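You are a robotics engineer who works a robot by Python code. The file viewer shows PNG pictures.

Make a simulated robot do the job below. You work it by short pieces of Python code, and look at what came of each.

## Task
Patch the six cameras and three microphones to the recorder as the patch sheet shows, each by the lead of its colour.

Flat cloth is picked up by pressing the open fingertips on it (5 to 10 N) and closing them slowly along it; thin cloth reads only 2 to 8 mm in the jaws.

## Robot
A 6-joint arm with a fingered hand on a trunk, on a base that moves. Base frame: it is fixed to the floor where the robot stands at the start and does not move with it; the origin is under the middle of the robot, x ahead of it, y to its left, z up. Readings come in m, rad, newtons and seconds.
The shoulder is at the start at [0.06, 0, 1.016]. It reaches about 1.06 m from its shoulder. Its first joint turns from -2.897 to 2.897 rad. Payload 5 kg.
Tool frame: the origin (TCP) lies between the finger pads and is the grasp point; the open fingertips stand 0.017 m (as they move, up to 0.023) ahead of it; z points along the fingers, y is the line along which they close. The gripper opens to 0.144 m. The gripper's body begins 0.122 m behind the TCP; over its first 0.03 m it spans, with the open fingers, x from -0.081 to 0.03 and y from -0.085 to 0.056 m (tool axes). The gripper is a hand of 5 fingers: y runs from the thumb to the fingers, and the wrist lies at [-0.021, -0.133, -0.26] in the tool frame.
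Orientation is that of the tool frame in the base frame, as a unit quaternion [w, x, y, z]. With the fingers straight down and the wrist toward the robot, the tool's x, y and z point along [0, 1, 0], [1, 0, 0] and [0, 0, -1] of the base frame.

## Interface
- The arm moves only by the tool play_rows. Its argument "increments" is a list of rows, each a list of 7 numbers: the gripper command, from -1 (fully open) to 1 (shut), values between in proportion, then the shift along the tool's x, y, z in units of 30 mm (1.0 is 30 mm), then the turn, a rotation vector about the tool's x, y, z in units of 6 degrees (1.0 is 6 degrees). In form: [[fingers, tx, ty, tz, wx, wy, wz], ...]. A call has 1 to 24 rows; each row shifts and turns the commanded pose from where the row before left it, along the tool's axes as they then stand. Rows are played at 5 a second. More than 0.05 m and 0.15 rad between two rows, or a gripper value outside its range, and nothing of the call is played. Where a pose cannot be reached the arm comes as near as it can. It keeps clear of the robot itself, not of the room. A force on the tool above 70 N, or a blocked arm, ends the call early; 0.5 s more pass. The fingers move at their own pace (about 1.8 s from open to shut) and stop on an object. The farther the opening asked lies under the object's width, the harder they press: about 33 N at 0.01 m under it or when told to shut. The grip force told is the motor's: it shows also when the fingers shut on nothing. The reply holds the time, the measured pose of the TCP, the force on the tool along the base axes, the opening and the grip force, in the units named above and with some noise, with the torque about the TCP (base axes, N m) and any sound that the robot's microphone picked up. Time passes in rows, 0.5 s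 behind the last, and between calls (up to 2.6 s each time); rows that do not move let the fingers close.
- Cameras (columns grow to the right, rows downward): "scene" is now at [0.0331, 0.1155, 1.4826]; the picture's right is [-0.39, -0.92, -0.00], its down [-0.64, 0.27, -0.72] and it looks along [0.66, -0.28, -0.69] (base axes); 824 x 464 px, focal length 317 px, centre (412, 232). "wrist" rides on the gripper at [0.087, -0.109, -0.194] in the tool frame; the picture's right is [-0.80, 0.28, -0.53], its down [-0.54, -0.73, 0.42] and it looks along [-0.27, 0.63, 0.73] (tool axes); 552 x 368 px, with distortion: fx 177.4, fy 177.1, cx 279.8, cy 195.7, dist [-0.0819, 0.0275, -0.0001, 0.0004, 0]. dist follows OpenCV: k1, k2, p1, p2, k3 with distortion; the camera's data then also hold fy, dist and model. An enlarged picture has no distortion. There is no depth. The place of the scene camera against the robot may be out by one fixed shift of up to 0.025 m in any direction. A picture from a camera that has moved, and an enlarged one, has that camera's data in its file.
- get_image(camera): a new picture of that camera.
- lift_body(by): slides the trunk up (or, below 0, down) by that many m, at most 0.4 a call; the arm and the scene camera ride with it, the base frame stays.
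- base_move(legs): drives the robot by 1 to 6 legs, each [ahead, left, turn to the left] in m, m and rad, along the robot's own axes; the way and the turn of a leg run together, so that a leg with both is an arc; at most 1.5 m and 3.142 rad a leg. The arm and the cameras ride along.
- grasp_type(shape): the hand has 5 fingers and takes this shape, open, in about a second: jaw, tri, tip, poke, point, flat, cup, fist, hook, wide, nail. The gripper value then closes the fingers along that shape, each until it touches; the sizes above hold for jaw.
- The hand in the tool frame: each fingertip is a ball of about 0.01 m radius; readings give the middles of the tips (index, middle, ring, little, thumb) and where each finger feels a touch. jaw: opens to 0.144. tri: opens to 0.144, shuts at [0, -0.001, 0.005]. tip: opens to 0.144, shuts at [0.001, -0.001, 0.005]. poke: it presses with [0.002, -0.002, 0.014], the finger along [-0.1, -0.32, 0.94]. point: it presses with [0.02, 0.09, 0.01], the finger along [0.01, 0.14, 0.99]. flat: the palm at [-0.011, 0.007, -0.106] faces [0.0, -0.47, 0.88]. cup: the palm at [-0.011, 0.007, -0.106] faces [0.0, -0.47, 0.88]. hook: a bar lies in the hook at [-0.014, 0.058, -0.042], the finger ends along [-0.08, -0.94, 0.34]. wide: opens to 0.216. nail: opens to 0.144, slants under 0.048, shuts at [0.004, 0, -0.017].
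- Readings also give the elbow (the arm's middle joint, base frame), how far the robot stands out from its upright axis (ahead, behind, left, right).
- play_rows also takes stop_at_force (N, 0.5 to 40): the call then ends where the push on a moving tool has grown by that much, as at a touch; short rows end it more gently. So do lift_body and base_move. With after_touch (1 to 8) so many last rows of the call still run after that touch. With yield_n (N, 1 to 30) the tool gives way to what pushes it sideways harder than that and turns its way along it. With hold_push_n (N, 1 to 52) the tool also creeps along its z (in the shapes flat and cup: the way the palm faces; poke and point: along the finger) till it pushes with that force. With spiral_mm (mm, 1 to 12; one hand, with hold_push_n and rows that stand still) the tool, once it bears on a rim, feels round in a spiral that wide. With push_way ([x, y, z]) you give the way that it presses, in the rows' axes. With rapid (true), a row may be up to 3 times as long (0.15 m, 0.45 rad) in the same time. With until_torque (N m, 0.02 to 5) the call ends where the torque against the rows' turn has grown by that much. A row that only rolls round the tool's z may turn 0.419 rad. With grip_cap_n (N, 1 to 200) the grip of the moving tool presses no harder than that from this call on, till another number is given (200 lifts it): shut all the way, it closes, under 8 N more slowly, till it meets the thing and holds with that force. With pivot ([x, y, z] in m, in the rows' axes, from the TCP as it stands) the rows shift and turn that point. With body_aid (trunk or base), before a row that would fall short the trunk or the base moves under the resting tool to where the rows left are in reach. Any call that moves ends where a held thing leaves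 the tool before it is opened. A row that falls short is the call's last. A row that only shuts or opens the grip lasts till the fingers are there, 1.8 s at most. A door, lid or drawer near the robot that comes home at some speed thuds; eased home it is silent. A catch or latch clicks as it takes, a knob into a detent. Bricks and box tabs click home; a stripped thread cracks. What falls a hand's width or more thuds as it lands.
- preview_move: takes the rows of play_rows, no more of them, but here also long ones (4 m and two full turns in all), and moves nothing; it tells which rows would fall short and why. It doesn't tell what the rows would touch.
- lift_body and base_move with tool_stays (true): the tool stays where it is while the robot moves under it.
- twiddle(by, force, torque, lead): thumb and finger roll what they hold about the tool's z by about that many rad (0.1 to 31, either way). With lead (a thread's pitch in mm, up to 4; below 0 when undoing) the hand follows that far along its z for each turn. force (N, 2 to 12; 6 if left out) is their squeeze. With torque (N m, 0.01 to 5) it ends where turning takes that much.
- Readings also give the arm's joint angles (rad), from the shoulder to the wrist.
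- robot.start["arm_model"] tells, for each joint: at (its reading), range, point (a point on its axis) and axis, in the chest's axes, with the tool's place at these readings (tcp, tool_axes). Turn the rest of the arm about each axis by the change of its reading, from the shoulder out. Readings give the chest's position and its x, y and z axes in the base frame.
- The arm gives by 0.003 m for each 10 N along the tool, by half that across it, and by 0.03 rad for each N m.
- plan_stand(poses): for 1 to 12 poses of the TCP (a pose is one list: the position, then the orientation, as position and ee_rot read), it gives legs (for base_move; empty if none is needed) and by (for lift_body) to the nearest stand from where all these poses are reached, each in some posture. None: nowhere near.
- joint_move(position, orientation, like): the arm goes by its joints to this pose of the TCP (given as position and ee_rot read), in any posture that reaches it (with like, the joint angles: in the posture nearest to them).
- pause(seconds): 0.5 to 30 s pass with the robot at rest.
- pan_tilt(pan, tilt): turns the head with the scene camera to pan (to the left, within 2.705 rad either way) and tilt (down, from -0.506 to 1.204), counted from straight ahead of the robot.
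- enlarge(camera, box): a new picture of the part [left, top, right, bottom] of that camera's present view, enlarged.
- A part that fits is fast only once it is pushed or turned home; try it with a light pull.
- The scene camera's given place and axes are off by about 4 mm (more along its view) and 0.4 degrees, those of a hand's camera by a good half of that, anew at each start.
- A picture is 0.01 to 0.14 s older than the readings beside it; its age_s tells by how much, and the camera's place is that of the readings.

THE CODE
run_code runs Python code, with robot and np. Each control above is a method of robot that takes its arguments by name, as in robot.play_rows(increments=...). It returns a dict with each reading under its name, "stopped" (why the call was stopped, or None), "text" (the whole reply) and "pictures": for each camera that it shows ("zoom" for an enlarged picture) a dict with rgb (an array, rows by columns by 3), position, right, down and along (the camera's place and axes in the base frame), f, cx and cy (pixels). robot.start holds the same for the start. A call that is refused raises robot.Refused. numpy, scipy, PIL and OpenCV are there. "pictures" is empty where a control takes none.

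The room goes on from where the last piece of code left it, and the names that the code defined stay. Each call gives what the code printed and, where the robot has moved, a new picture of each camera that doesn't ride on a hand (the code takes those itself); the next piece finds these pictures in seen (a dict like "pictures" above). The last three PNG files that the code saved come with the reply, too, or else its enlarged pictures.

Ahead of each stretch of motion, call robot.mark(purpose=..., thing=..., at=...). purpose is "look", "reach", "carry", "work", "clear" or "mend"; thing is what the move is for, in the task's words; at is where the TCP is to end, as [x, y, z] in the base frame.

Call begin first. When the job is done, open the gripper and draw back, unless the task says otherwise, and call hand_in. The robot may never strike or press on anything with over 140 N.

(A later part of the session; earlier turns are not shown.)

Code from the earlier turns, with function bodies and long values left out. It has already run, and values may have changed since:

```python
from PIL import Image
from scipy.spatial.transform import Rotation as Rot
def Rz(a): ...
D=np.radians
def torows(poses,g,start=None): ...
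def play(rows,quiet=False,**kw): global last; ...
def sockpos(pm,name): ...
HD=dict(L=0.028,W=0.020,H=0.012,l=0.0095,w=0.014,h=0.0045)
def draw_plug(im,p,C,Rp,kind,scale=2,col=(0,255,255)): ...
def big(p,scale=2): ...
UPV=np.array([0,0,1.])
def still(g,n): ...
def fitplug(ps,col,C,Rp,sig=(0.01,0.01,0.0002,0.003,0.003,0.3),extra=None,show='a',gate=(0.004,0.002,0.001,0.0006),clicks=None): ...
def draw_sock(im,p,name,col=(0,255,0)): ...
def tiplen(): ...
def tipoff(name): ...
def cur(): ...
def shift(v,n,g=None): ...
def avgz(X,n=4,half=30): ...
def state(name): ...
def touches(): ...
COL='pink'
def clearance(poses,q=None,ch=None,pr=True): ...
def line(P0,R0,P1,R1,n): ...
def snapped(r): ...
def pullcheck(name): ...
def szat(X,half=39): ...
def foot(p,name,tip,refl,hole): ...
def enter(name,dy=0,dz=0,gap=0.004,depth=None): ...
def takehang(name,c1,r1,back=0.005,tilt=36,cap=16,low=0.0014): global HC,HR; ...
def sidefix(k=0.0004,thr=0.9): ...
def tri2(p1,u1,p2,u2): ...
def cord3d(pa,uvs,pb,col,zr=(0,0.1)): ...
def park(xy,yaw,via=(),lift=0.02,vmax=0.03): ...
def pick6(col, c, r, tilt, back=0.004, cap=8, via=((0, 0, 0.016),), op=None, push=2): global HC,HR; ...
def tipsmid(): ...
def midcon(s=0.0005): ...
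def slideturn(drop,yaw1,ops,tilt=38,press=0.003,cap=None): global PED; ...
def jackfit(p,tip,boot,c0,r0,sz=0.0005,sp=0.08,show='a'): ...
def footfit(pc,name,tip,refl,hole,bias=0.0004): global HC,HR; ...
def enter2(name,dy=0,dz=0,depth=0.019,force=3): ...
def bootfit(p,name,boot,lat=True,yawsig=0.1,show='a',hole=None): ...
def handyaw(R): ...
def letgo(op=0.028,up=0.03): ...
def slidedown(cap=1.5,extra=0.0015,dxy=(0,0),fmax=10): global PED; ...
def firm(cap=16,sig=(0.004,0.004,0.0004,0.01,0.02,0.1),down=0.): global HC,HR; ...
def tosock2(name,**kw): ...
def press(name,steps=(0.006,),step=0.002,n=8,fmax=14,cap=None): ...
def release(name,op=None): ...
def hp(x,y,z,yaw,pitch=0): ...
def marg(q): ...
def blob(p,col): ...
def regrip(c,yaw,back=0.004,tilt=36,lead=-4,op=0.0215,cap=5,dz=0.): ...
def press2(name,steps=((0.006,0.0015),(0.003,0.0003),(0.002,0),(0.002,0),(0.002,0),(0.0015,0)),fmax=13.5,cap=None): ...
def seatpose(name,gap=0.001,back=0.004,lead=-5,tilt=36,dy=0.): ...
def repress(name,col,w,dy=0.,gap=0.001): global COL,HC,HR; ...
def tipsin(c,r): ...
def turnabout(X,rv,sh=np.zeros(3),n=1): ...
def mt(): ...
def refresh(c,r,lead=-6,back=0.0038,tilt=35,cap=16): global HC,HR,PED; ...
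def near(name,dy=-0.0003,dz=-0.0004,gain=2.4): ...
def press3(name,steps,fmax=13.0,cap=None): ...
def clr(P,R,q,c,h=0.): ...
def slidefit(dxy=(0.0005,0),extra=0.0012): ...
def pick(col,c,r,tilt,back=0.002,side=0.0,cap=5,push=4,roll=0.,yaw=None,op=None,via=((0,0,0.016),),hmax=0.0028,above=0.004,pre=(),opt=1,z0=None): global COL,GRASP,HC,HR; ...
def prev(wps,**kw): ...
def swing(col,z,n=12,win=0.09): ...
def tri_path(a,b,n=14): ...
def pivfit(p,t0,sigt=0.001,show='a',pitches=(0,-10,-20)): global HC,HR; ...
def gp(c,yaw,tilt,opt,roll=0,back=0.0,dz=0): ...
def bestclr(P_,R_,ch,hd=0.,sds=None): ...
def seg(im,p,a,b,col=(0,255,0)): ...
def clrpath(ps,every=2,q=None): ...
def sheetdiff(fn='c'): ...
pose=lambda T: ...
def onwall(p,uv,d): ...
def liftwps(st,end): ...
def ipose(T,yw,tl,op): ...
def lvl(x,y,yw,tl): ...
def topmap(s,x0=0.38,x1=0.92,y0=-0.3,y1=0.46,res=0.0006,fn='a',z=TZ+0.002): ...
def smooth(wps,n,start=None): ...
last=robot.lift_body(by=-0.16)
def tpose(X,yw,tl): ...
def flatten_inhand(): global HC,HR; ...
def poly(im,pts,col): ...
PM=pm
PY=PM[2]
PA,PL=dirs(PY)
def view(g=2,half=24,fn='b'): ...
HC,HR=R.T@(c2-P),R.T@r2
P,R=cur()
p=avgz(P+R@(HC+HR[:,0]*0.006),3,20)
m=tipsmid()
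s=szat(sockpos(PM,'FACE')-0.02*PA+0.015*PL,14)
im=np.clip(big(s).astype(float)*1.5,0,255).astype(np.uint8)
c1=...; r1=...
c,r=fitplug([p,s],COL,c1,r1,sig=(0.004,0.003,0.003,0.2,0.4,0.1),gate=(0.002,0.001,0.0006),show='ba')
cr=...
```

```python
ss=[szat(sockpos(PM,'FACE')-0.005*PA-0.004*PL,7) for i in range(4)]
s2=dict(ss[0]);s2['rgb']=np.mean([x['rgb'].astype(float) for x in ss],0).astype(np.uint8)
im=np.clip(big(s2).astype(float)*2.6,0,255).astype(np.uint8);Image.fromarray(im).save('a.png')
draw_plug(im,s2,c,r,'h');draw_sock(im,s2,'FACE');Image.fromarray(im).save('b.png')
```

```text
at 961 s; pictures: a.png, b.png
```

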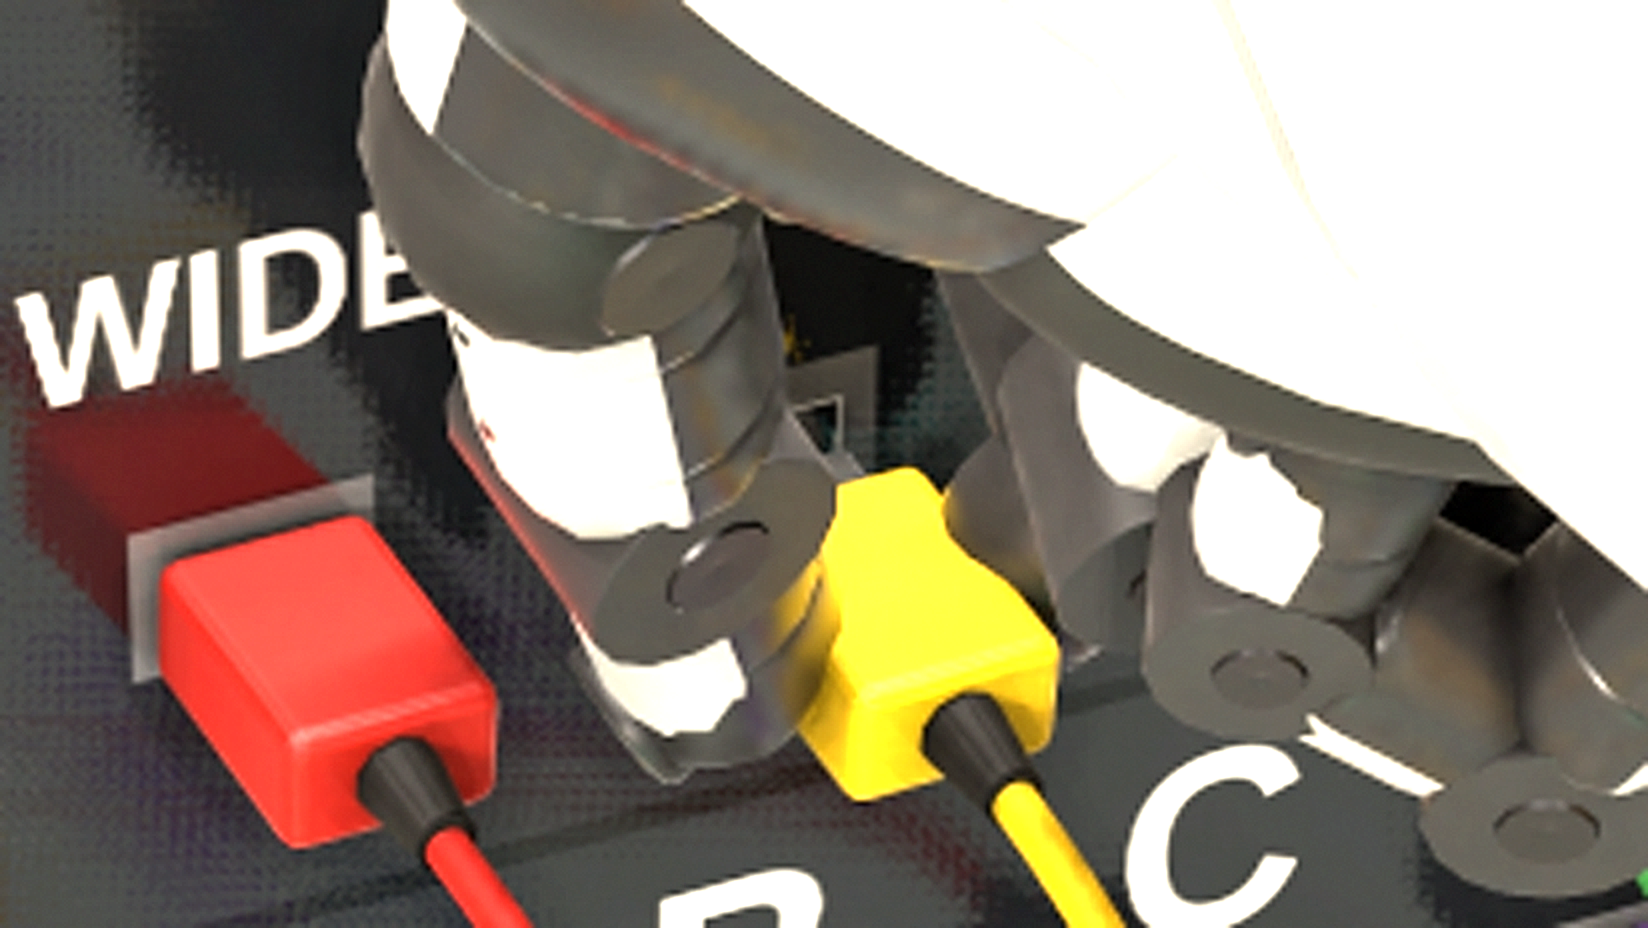

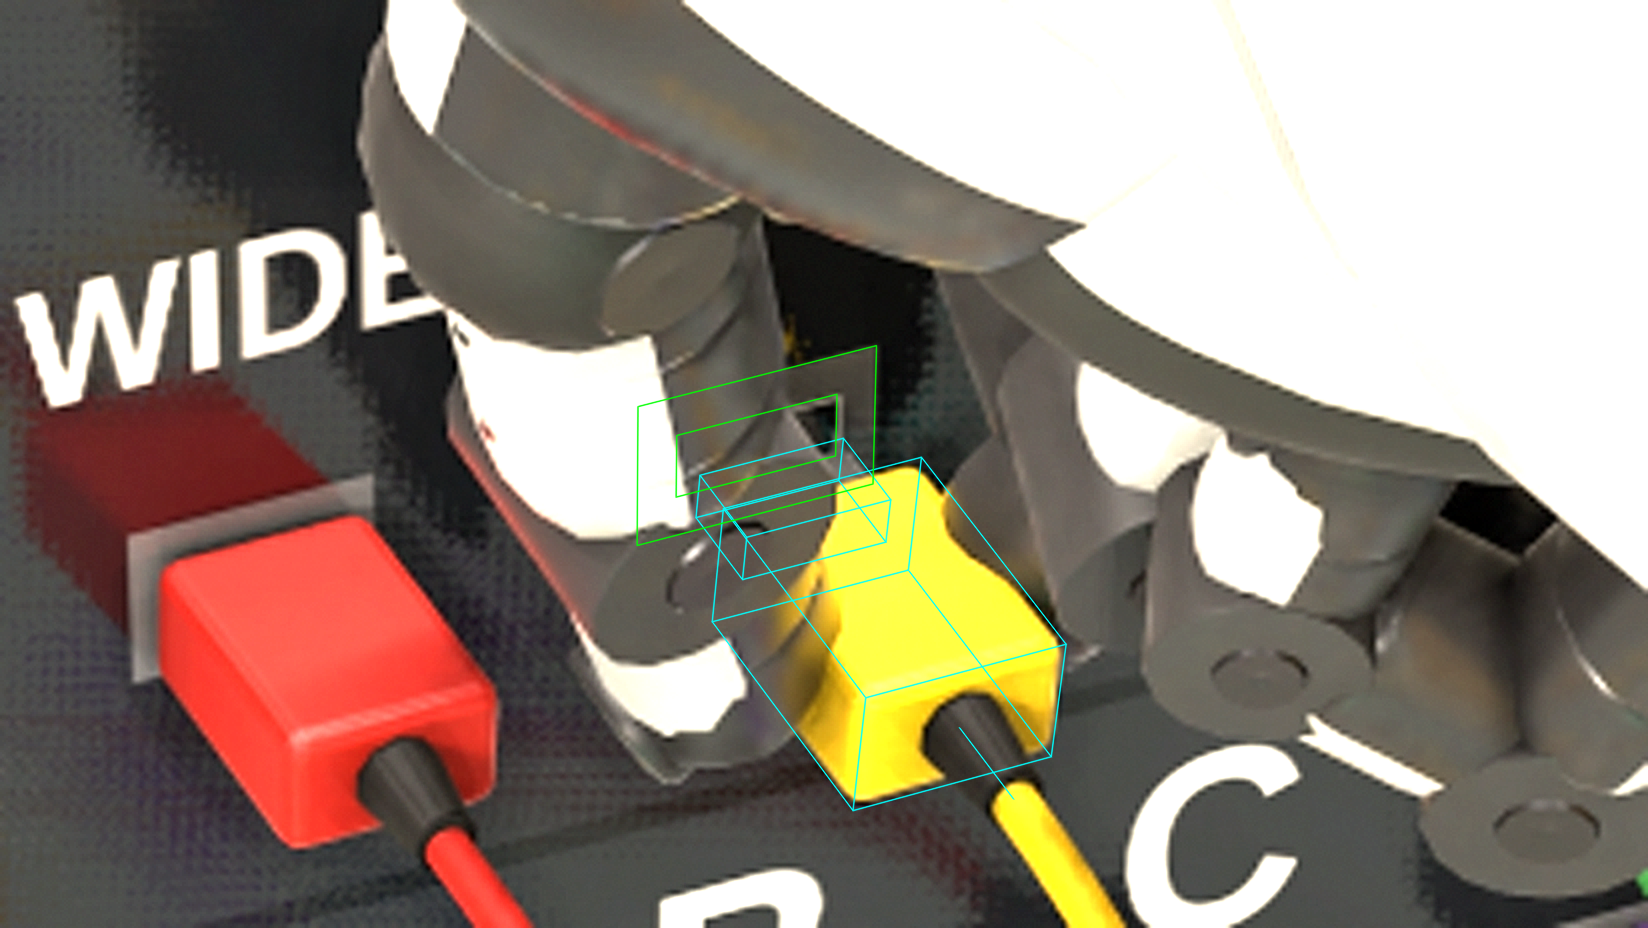

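```python
P,R=cur();cc=c+UPV*0.0003;HC,HR=R.T@(cc-P),R.T@r
T0y=((np.array(last['fingertips'])[[0,4]]@R.T+P-cc)@r*1000).round(1).tolist()
Rt=Rz(PY)@Rot.from_rotvec([0,D(-1.5),0]).as_matrix()@HR.T;rt=Rt@HR
Ct=sockpos(PM,'FACE')-PA*0.003-rt[:,0]*tiplen()
tp=(Ct-Rt@HC,Rt);print((tp[0]-P)*1000)
clearance([tp,(tp[0]+PA*0.012,Rt)])
robot.mark(purpose='mend',thing='yellow plug, levelled and centred on FACE',at=list(map(float,tp[0])))
play(torows(line(P,R,*tp,3),1)+still(1,1),quiet=True);state('FACE');print(tipoff('FACE').round(1))
def twofit(name,show='ba',col=None):
    for i in range(2): robot.get_image(camera='wrist')
    P,R=cur();p=avgz(P+R@(HC+HR[:,0]*0.006),3,20);s=szat(sockpos(PM,name)-0.02*PA+0.01*PL,14)
    c,r=fitplug([p,s],COL,P+R@HC,R@HR,sig=(0.004,0.003,0.003,0.1,0.3,0.1),gate=(0.003,0.002,0.001,0.0006),show=None);tipsin(c,r)
    print('nose-socket',(np.array([PA,PL,UPV])@(c+r[:,0]*tiplen()-sockpos(PM,name))*1000).round(1))
    for q,fn,g in((p,show[0],1.6),(s,show[1],2.0)):
        im=np.clip(big(q).astype(float)*g,0,255).astype(np.uint8);draw_plug(im,q,c,r,'h');draw_sock(im,q,name);Image.fromarray(im).save(fn+'.png')
    return c,r
c,r=twofit('FACE')
```

```text
[-1.2877  0.9505  5.0066]
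ikerr 0.0000 maxdj 0.06 q [-0.41  0.61  0.    1.17 -1.09  1.28  1.55] j2min 0.57 {'panel': (0.002, 'ttip', 1)}
pinch-socket [-23.9   0.    4.1] F [-0.1 -0.8 -0.6] T [0.03, -0.03, 0.0] grip 6.7 op 0.0114 tips [0.0003 0.0153 0.006 ] [ 0.     -0.0166  0.0045] []
[-2.7  0.9  1.3]
yellow centre [0.8309 0.1616 0.9959] yaw,pitch(down+),roll [ 5.  -1.7 -0.2] n [419, 499] rms mm [0.17 0.17] moved mm [-0.6 -0.5 -0.2]
   tips in plug (index, thumb) [[0.9, -16.6, 2.4], [1.4, 15.3, 3.5]] grip 6.7
nose-socket [-3.3  0.3  1.1]
at 962 s; pictures: scene, b.png, a.png
```

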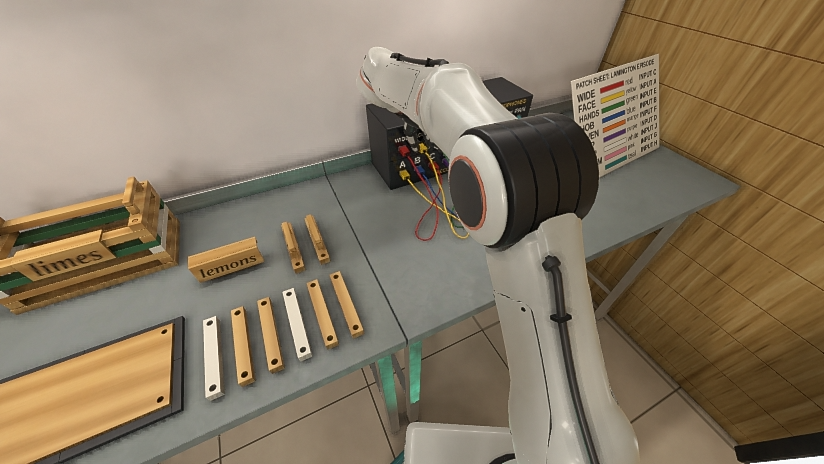

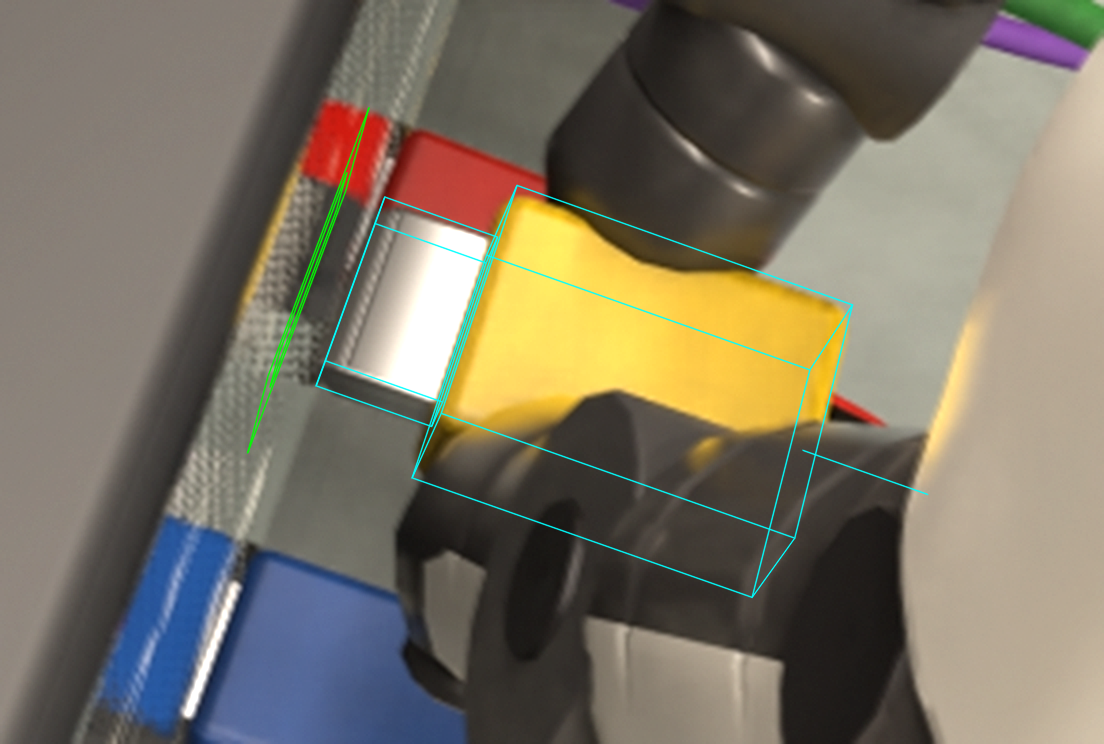

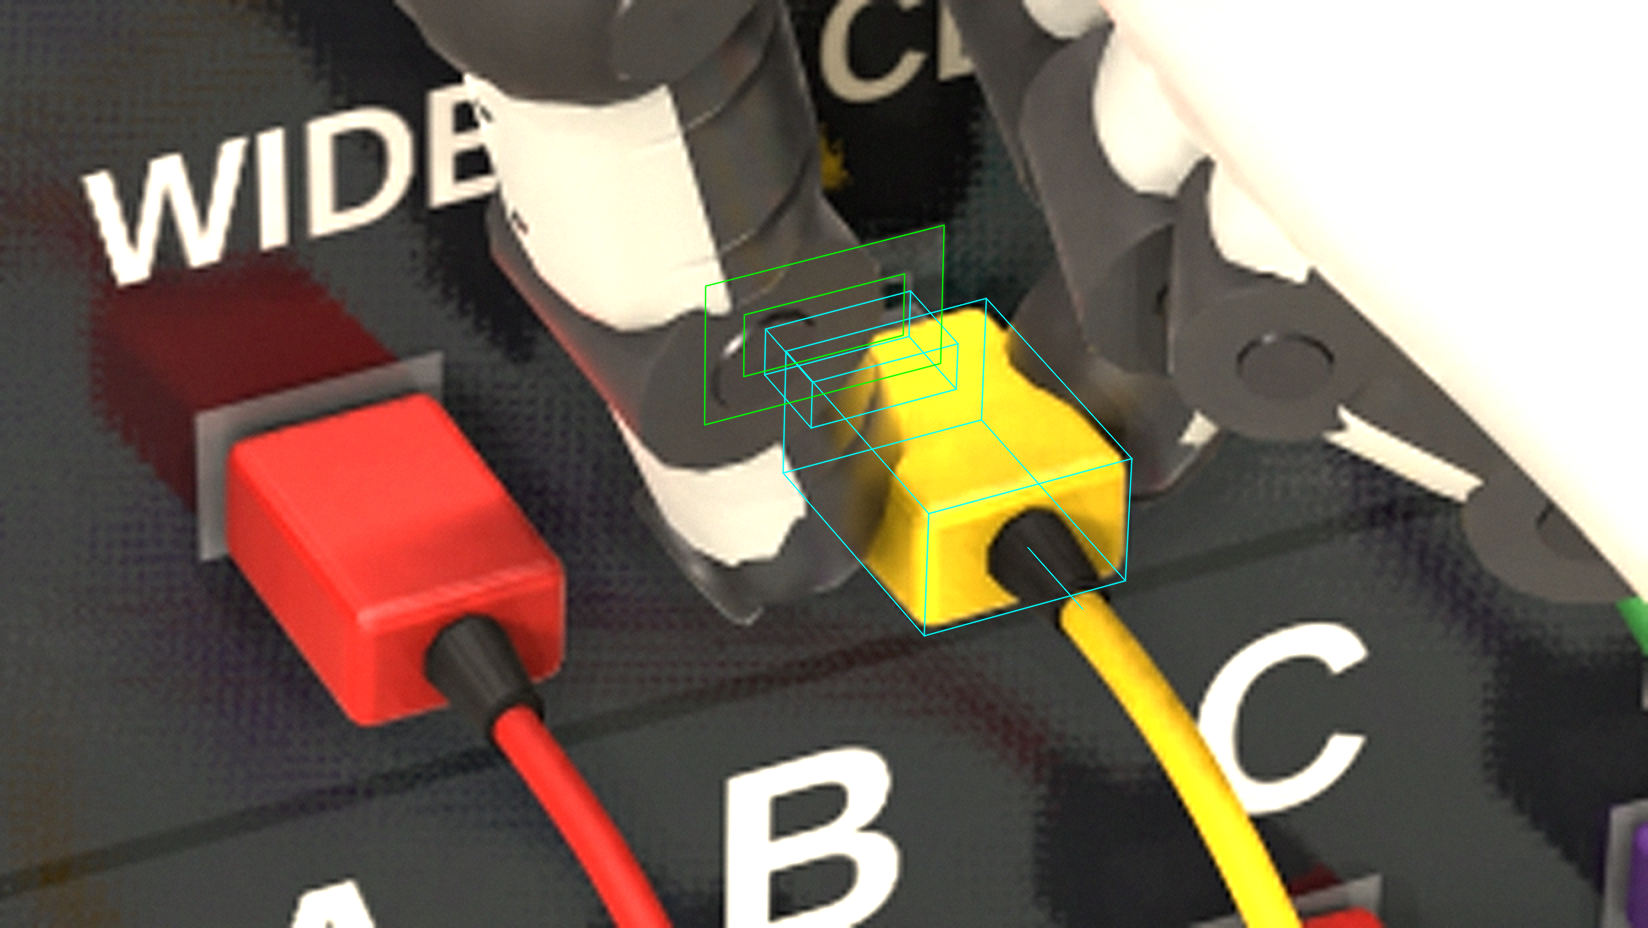

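```python
P,R=cur();HC,HR=R.T@(c-P),R.T@r
robot.mark(purpose='work',thing='yellow plug into FACE',at=list(map(float,P+PA*0.0125)))
r_=enter('FACE',0.0,-0.0007,gap=0.0033)
c,r=twofit('FACE')
```

```text
True [ 2.7 -0.1 -1. ]
pinch-socket [-18.1  -0.4   1.8] F [-4.2 -0.1  0.4] T [0.0, 0.02, 0.0] grip 12.8 op 0.0116 tips [0.0011 0.0149 0.0056] [ 0.0002 -0.0155  0.0042] []
yellow centre [0.836  0.1616 0.9954] yaw,pitch(down+),roll [ 5.9 -0.9  1.8] n [399, 489] rms mm [0.15 0.14] moved mm [-0.9  0.   1.7]
   tips in plug (index, thumb) [[1.6, -16.1, 2.5], [2.1, 14.3, 2.2]] grip 12.8
nose-socket [1.8 0.3 0.4]
at 964 s; pictures: scene, b.png, a.png
```

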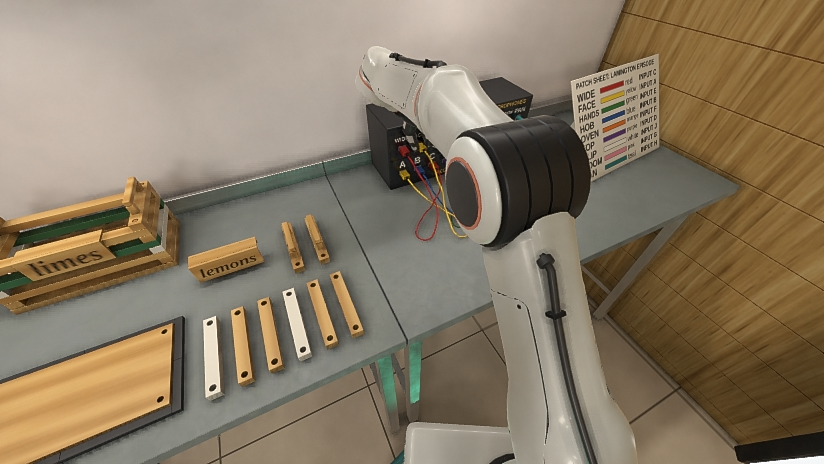

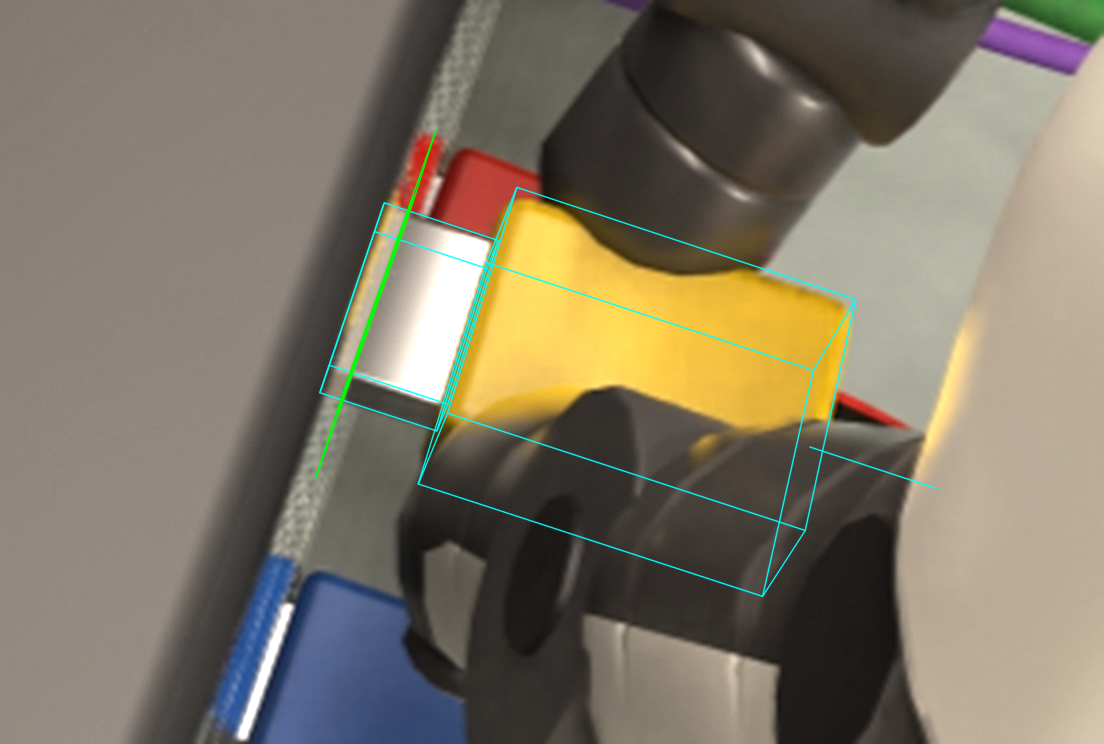

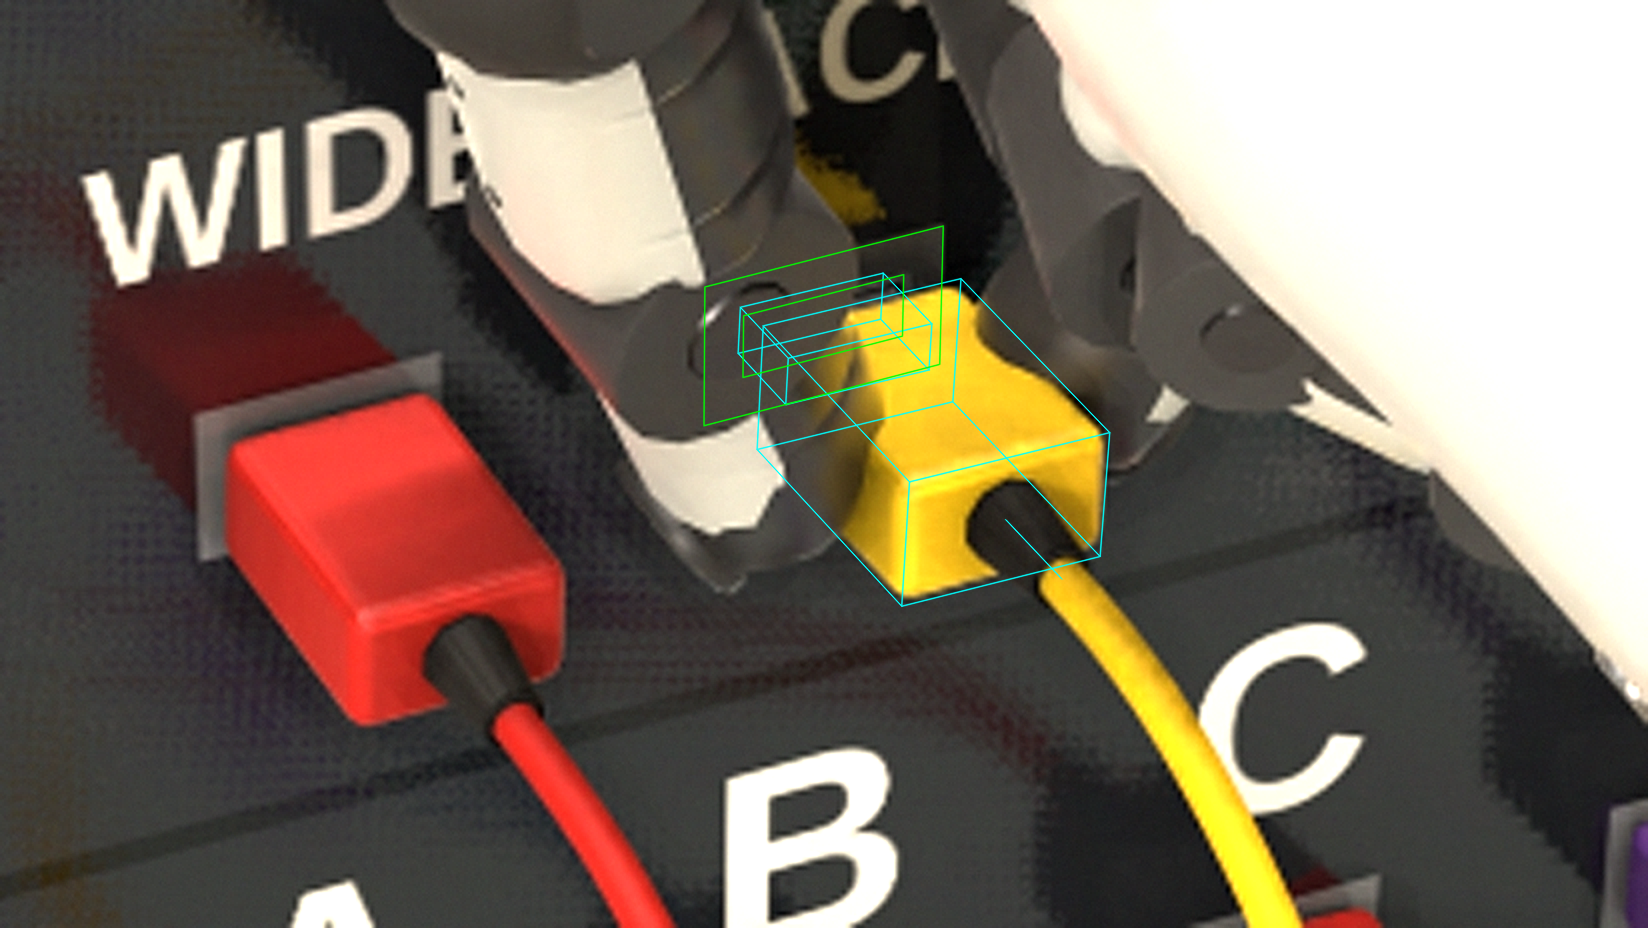

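```python
P,R=cur();HC,HR=R.T@(c-P),R.T@r
r_=play(shift(PA*0.005+PL*0.0007+UPV*0.0001,2)+still(1,1),grip_cap_n=16,quiet=True);state('FACE');print(snapped(r_),tipoff('FACE').round(1))
c,r=twofit('FACE')
```

```text
pinch-socket [-14.8  -1.8   3.6] F [-7.3 -0.5  0.5] T [0.0, 0.03, 0.02] grip 16.1 op 0.0118 tips [0.0011 0.0149 0.0056] [-0.0013 -0.0157  0.0048] []
False [ 5.5 -1.1  1.6]
yellow centre [0.8369 0.1611 0.9969] yaw,pitch(down+),roll [7.2 1.6 1.5] n [411, 465] rms mm [0.23 0.16] moved mm [-2.8  0.9  0.2]
   tips in plug (index, thumb) [[3.0, -16.5, 2.3], [3.0, 14.1, 1.1]] grip 16.1
nose-socket [2.7 0.2 0.8]
at 965 s; pictures: scene, b.png, a.png
```

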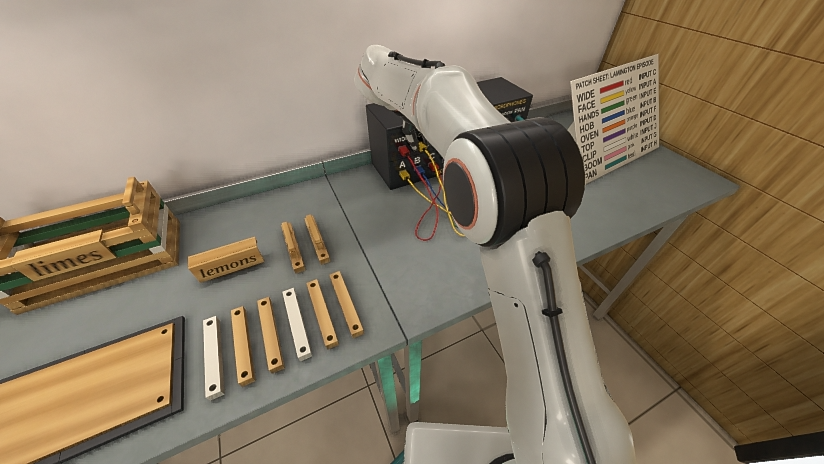

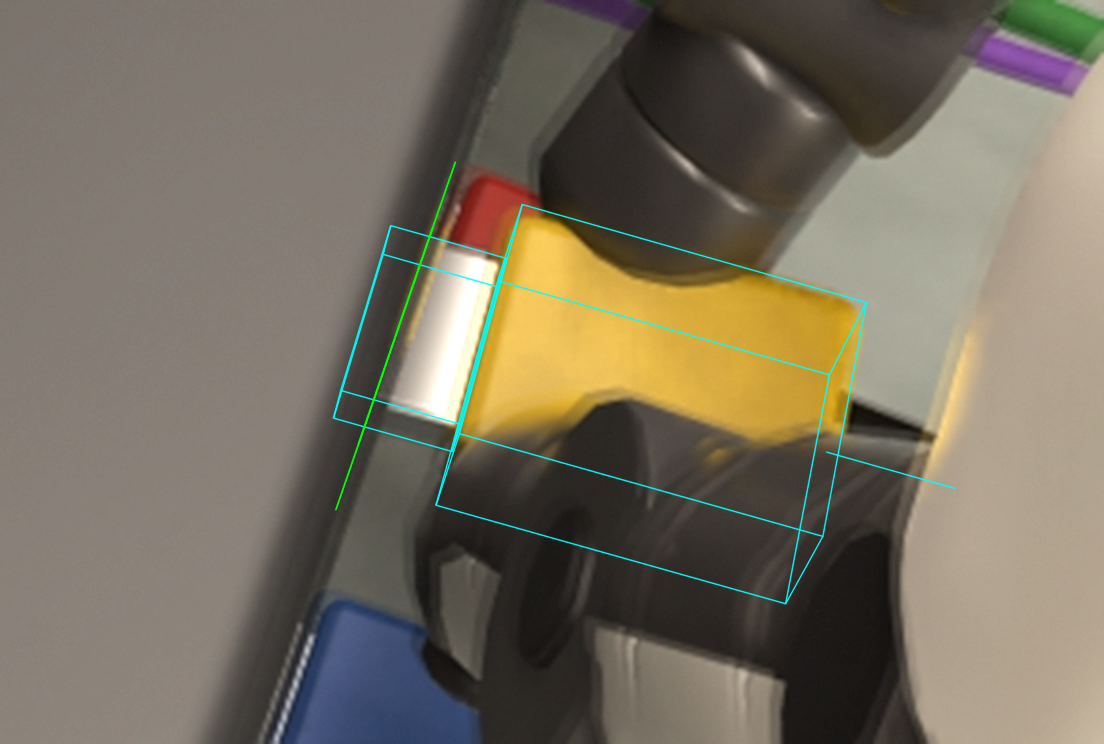

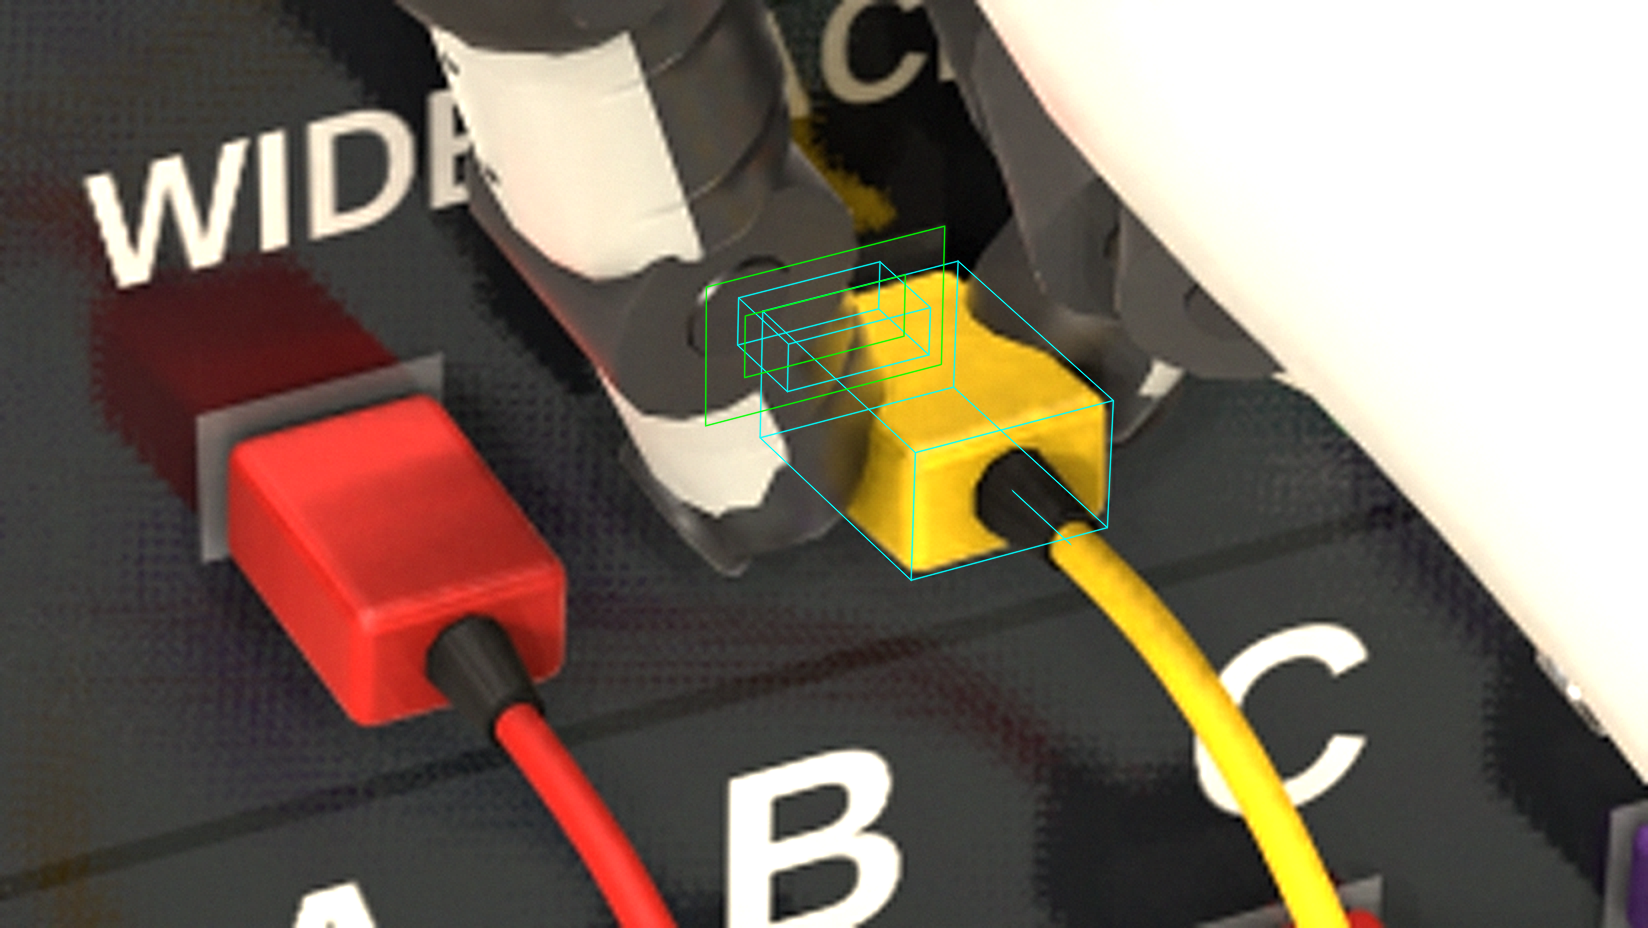

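```python
P,R=cur();HC,HR=R.T@(c-P),R.T@r
r_=play(shift(PA*0.004+PL*0.001-UPV*0.0016,2)+still(1,1),quiet=True);state('FACE');print(snapped(r_),tipoff('FACE').round(1));touches()
c,r=twofit('FACE')
```

```text
pinch-socket [-11.4  -1.2   1.2] F [-9.1 -1.2  2. ] T [-0.04, 0.03, -0.03] grip 15.9 op 0.0117 tips [0.0011 0.0149 0.0056] [ 0.0002 -0.0158  0.004 ] ['heard: snap']
True [ 7.1  0.2 -1.5]
   tips [[0.8464, 0.1455, 0.9963], [0.8438, 0.1761, 0.9972]] touch [(0, [0.8452, 0.1503, 0.9974]), (4, [0.8443, 0.1699, 0.9977])]
yellow centre [0.8422 0.162  0.9948] yaw,pitch(down+),roll [ 6.9 -1.   1.4] n [400, 492] rms mm [0.23 0.13] moved mm [0.9 0.3 0.3]
   tips in plug (index, thumb) [[2.3, -16.1, 2.6], [3.4, 14.6, 2.7]] grip 15.9
nose-socket [ 8.   0.5 -0.2]
at 966 s; pictures: scene, b.png, a.png
```

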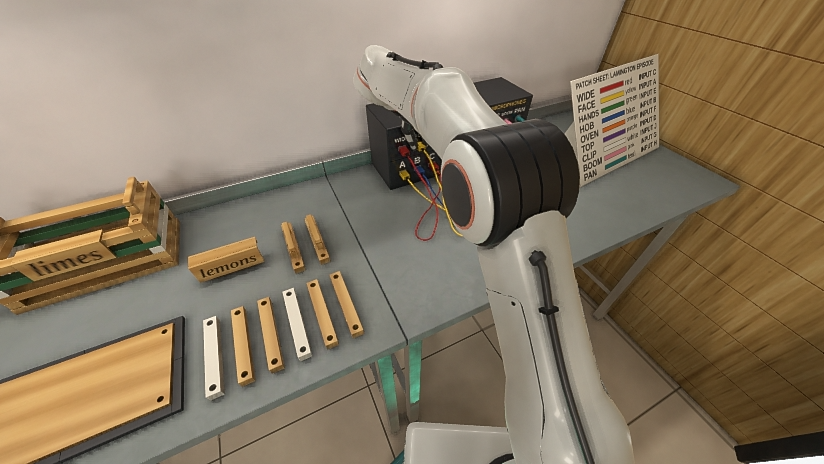

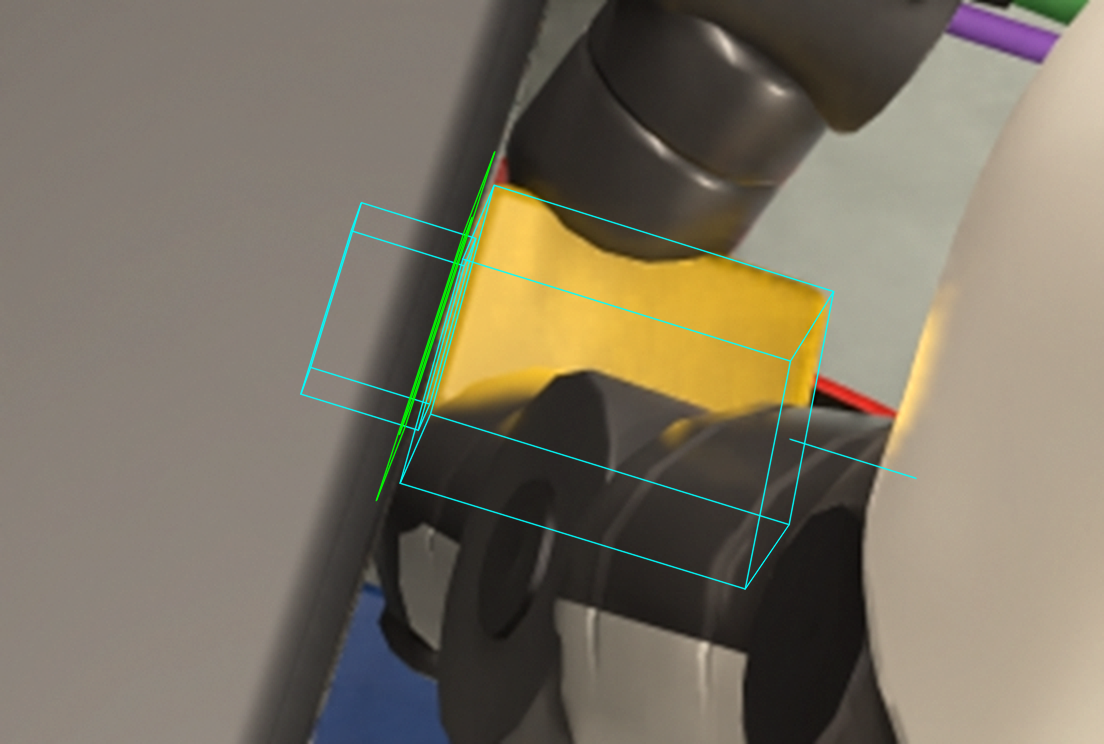

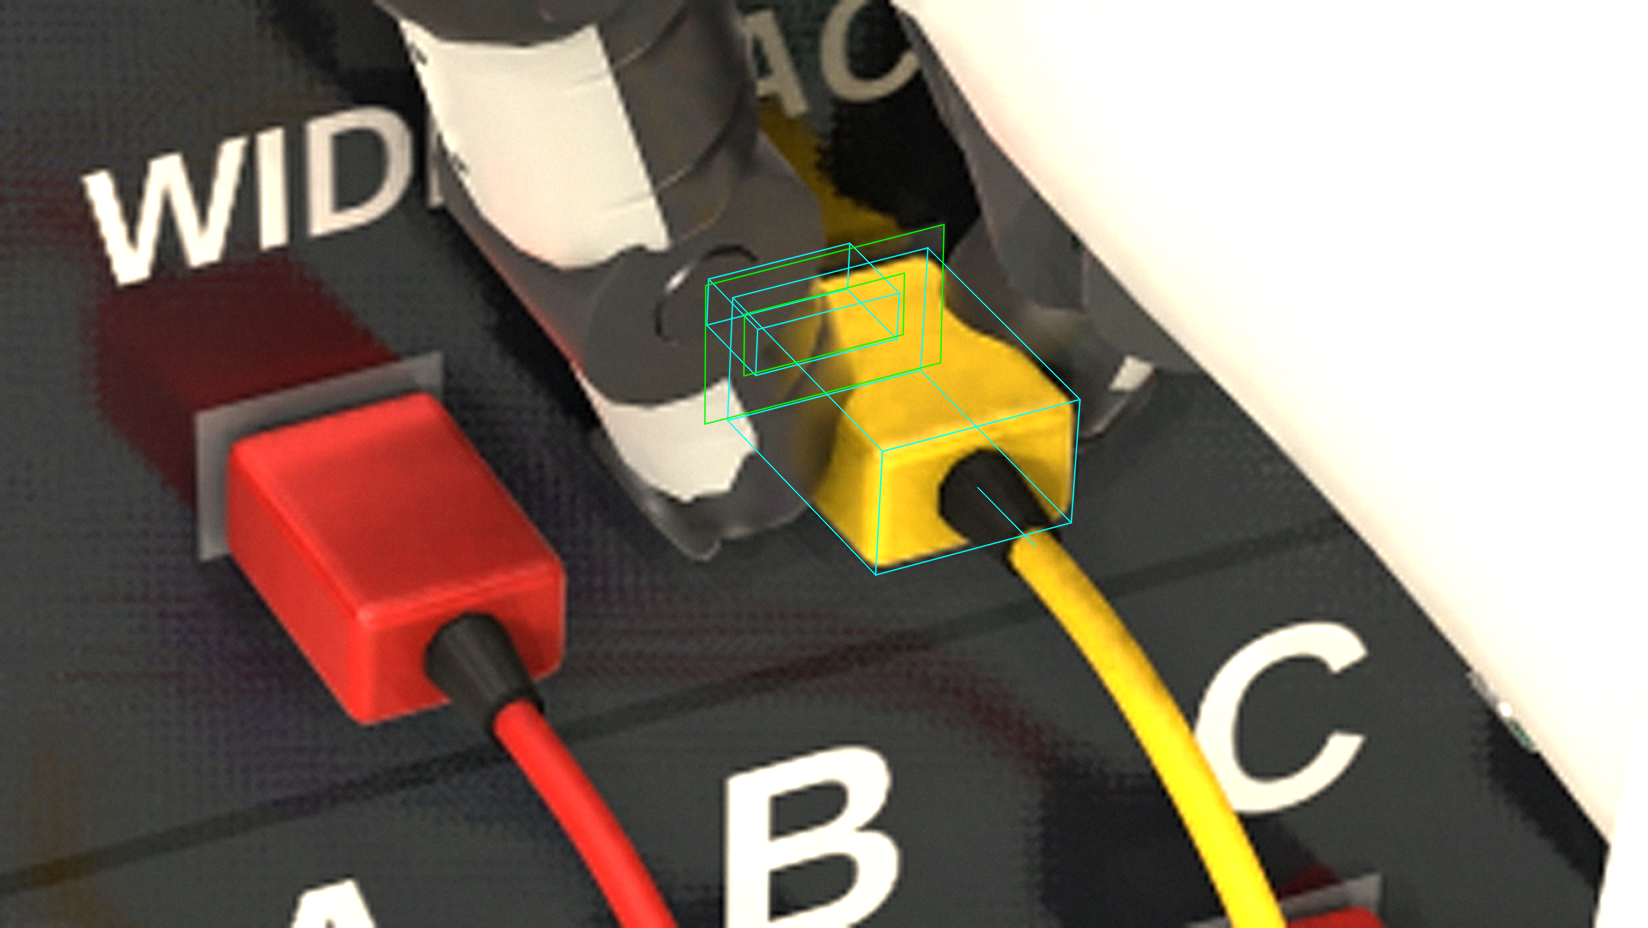

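```python
P,R=cur();HC,HR=R.T@(c-P),R.T@r
r_=play(shift(PA*0.0016+UPV*0.0003,1)+still(1,1),quiet=True);state('FACE');touches()
c,r=twofit('FACE',show='ca')
ok=pullcheck('FACE');print(ok)
P,R=cur();HC,HR=R.T@(c-P),R.T@r
c,r=twofit('FACE',show='ba')
```

```text
pinch-socket [-10.2  -0.3   1.2] F [-11.3  -1.3   1.3] T [0.01, 0.08, -0.04] grip 16.3 op 0.0118 tips [0.0011 0.0149 0.0056] [ 0.0002 -0.0158  0.004 ] []
   tips [[0.8475, 0.1465, 0.9963], [0.8449, 0.1771, 0.9972]] touch [(0, [0.8475, 0.1513, 0.9965]), (4, [0.845, 0.1708, 0.9972])]
yellow centre [0.8411 0.163  0.9962] yaw,pitch(down+),roll [ 6.3 -0.4  2.1] n [216, 465] rms mm [0.14 0.14] moved mm [-2.   1.1  2.2]
   tips in plug (index, thumb) [[4.1, -16.3, 1.2], [4.9, 14.5, 0.9]] grip 16.3
nose-socket [7.1 1.4 0.9]
pinch-socket [-12.3   0.5   1.7] F [ 1.6 -2.5 -0.4] T [-0.06, 0.0, 0.08] grip 16.2 op 0.0118 tips [0.0011 0.0149 0.0056] [ 0.002  -0.0163  0.0039] []
pinch-socket [-13.2   0.7   1.6] F [ 4.2 -2.9 -0.1] T [-0.01, -0.04, 0.05] grip 16.1 op 0.0118 tips [0.0011 0.0149 0.0056] [ 0.0035 -0.0164  0.0042] []
True
yellow centre [0.8419 0.1635 0.995 ] yaw,pitch(down+),roll [ 2.  -0.7  2.2] n [224, 508] rms mm [0.28 0.14] moved mm [ 0.8  0.3 -1.2]
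   tips in plug (index, thumb) [[1.3, -15.8, 2.1], [2.7, 15.6, 2.7]] grip 16.1
nose-socket [ 7.9  0.1 -0.1]
at 967 s; pictures: scene, c.png, b.png, a.png
```

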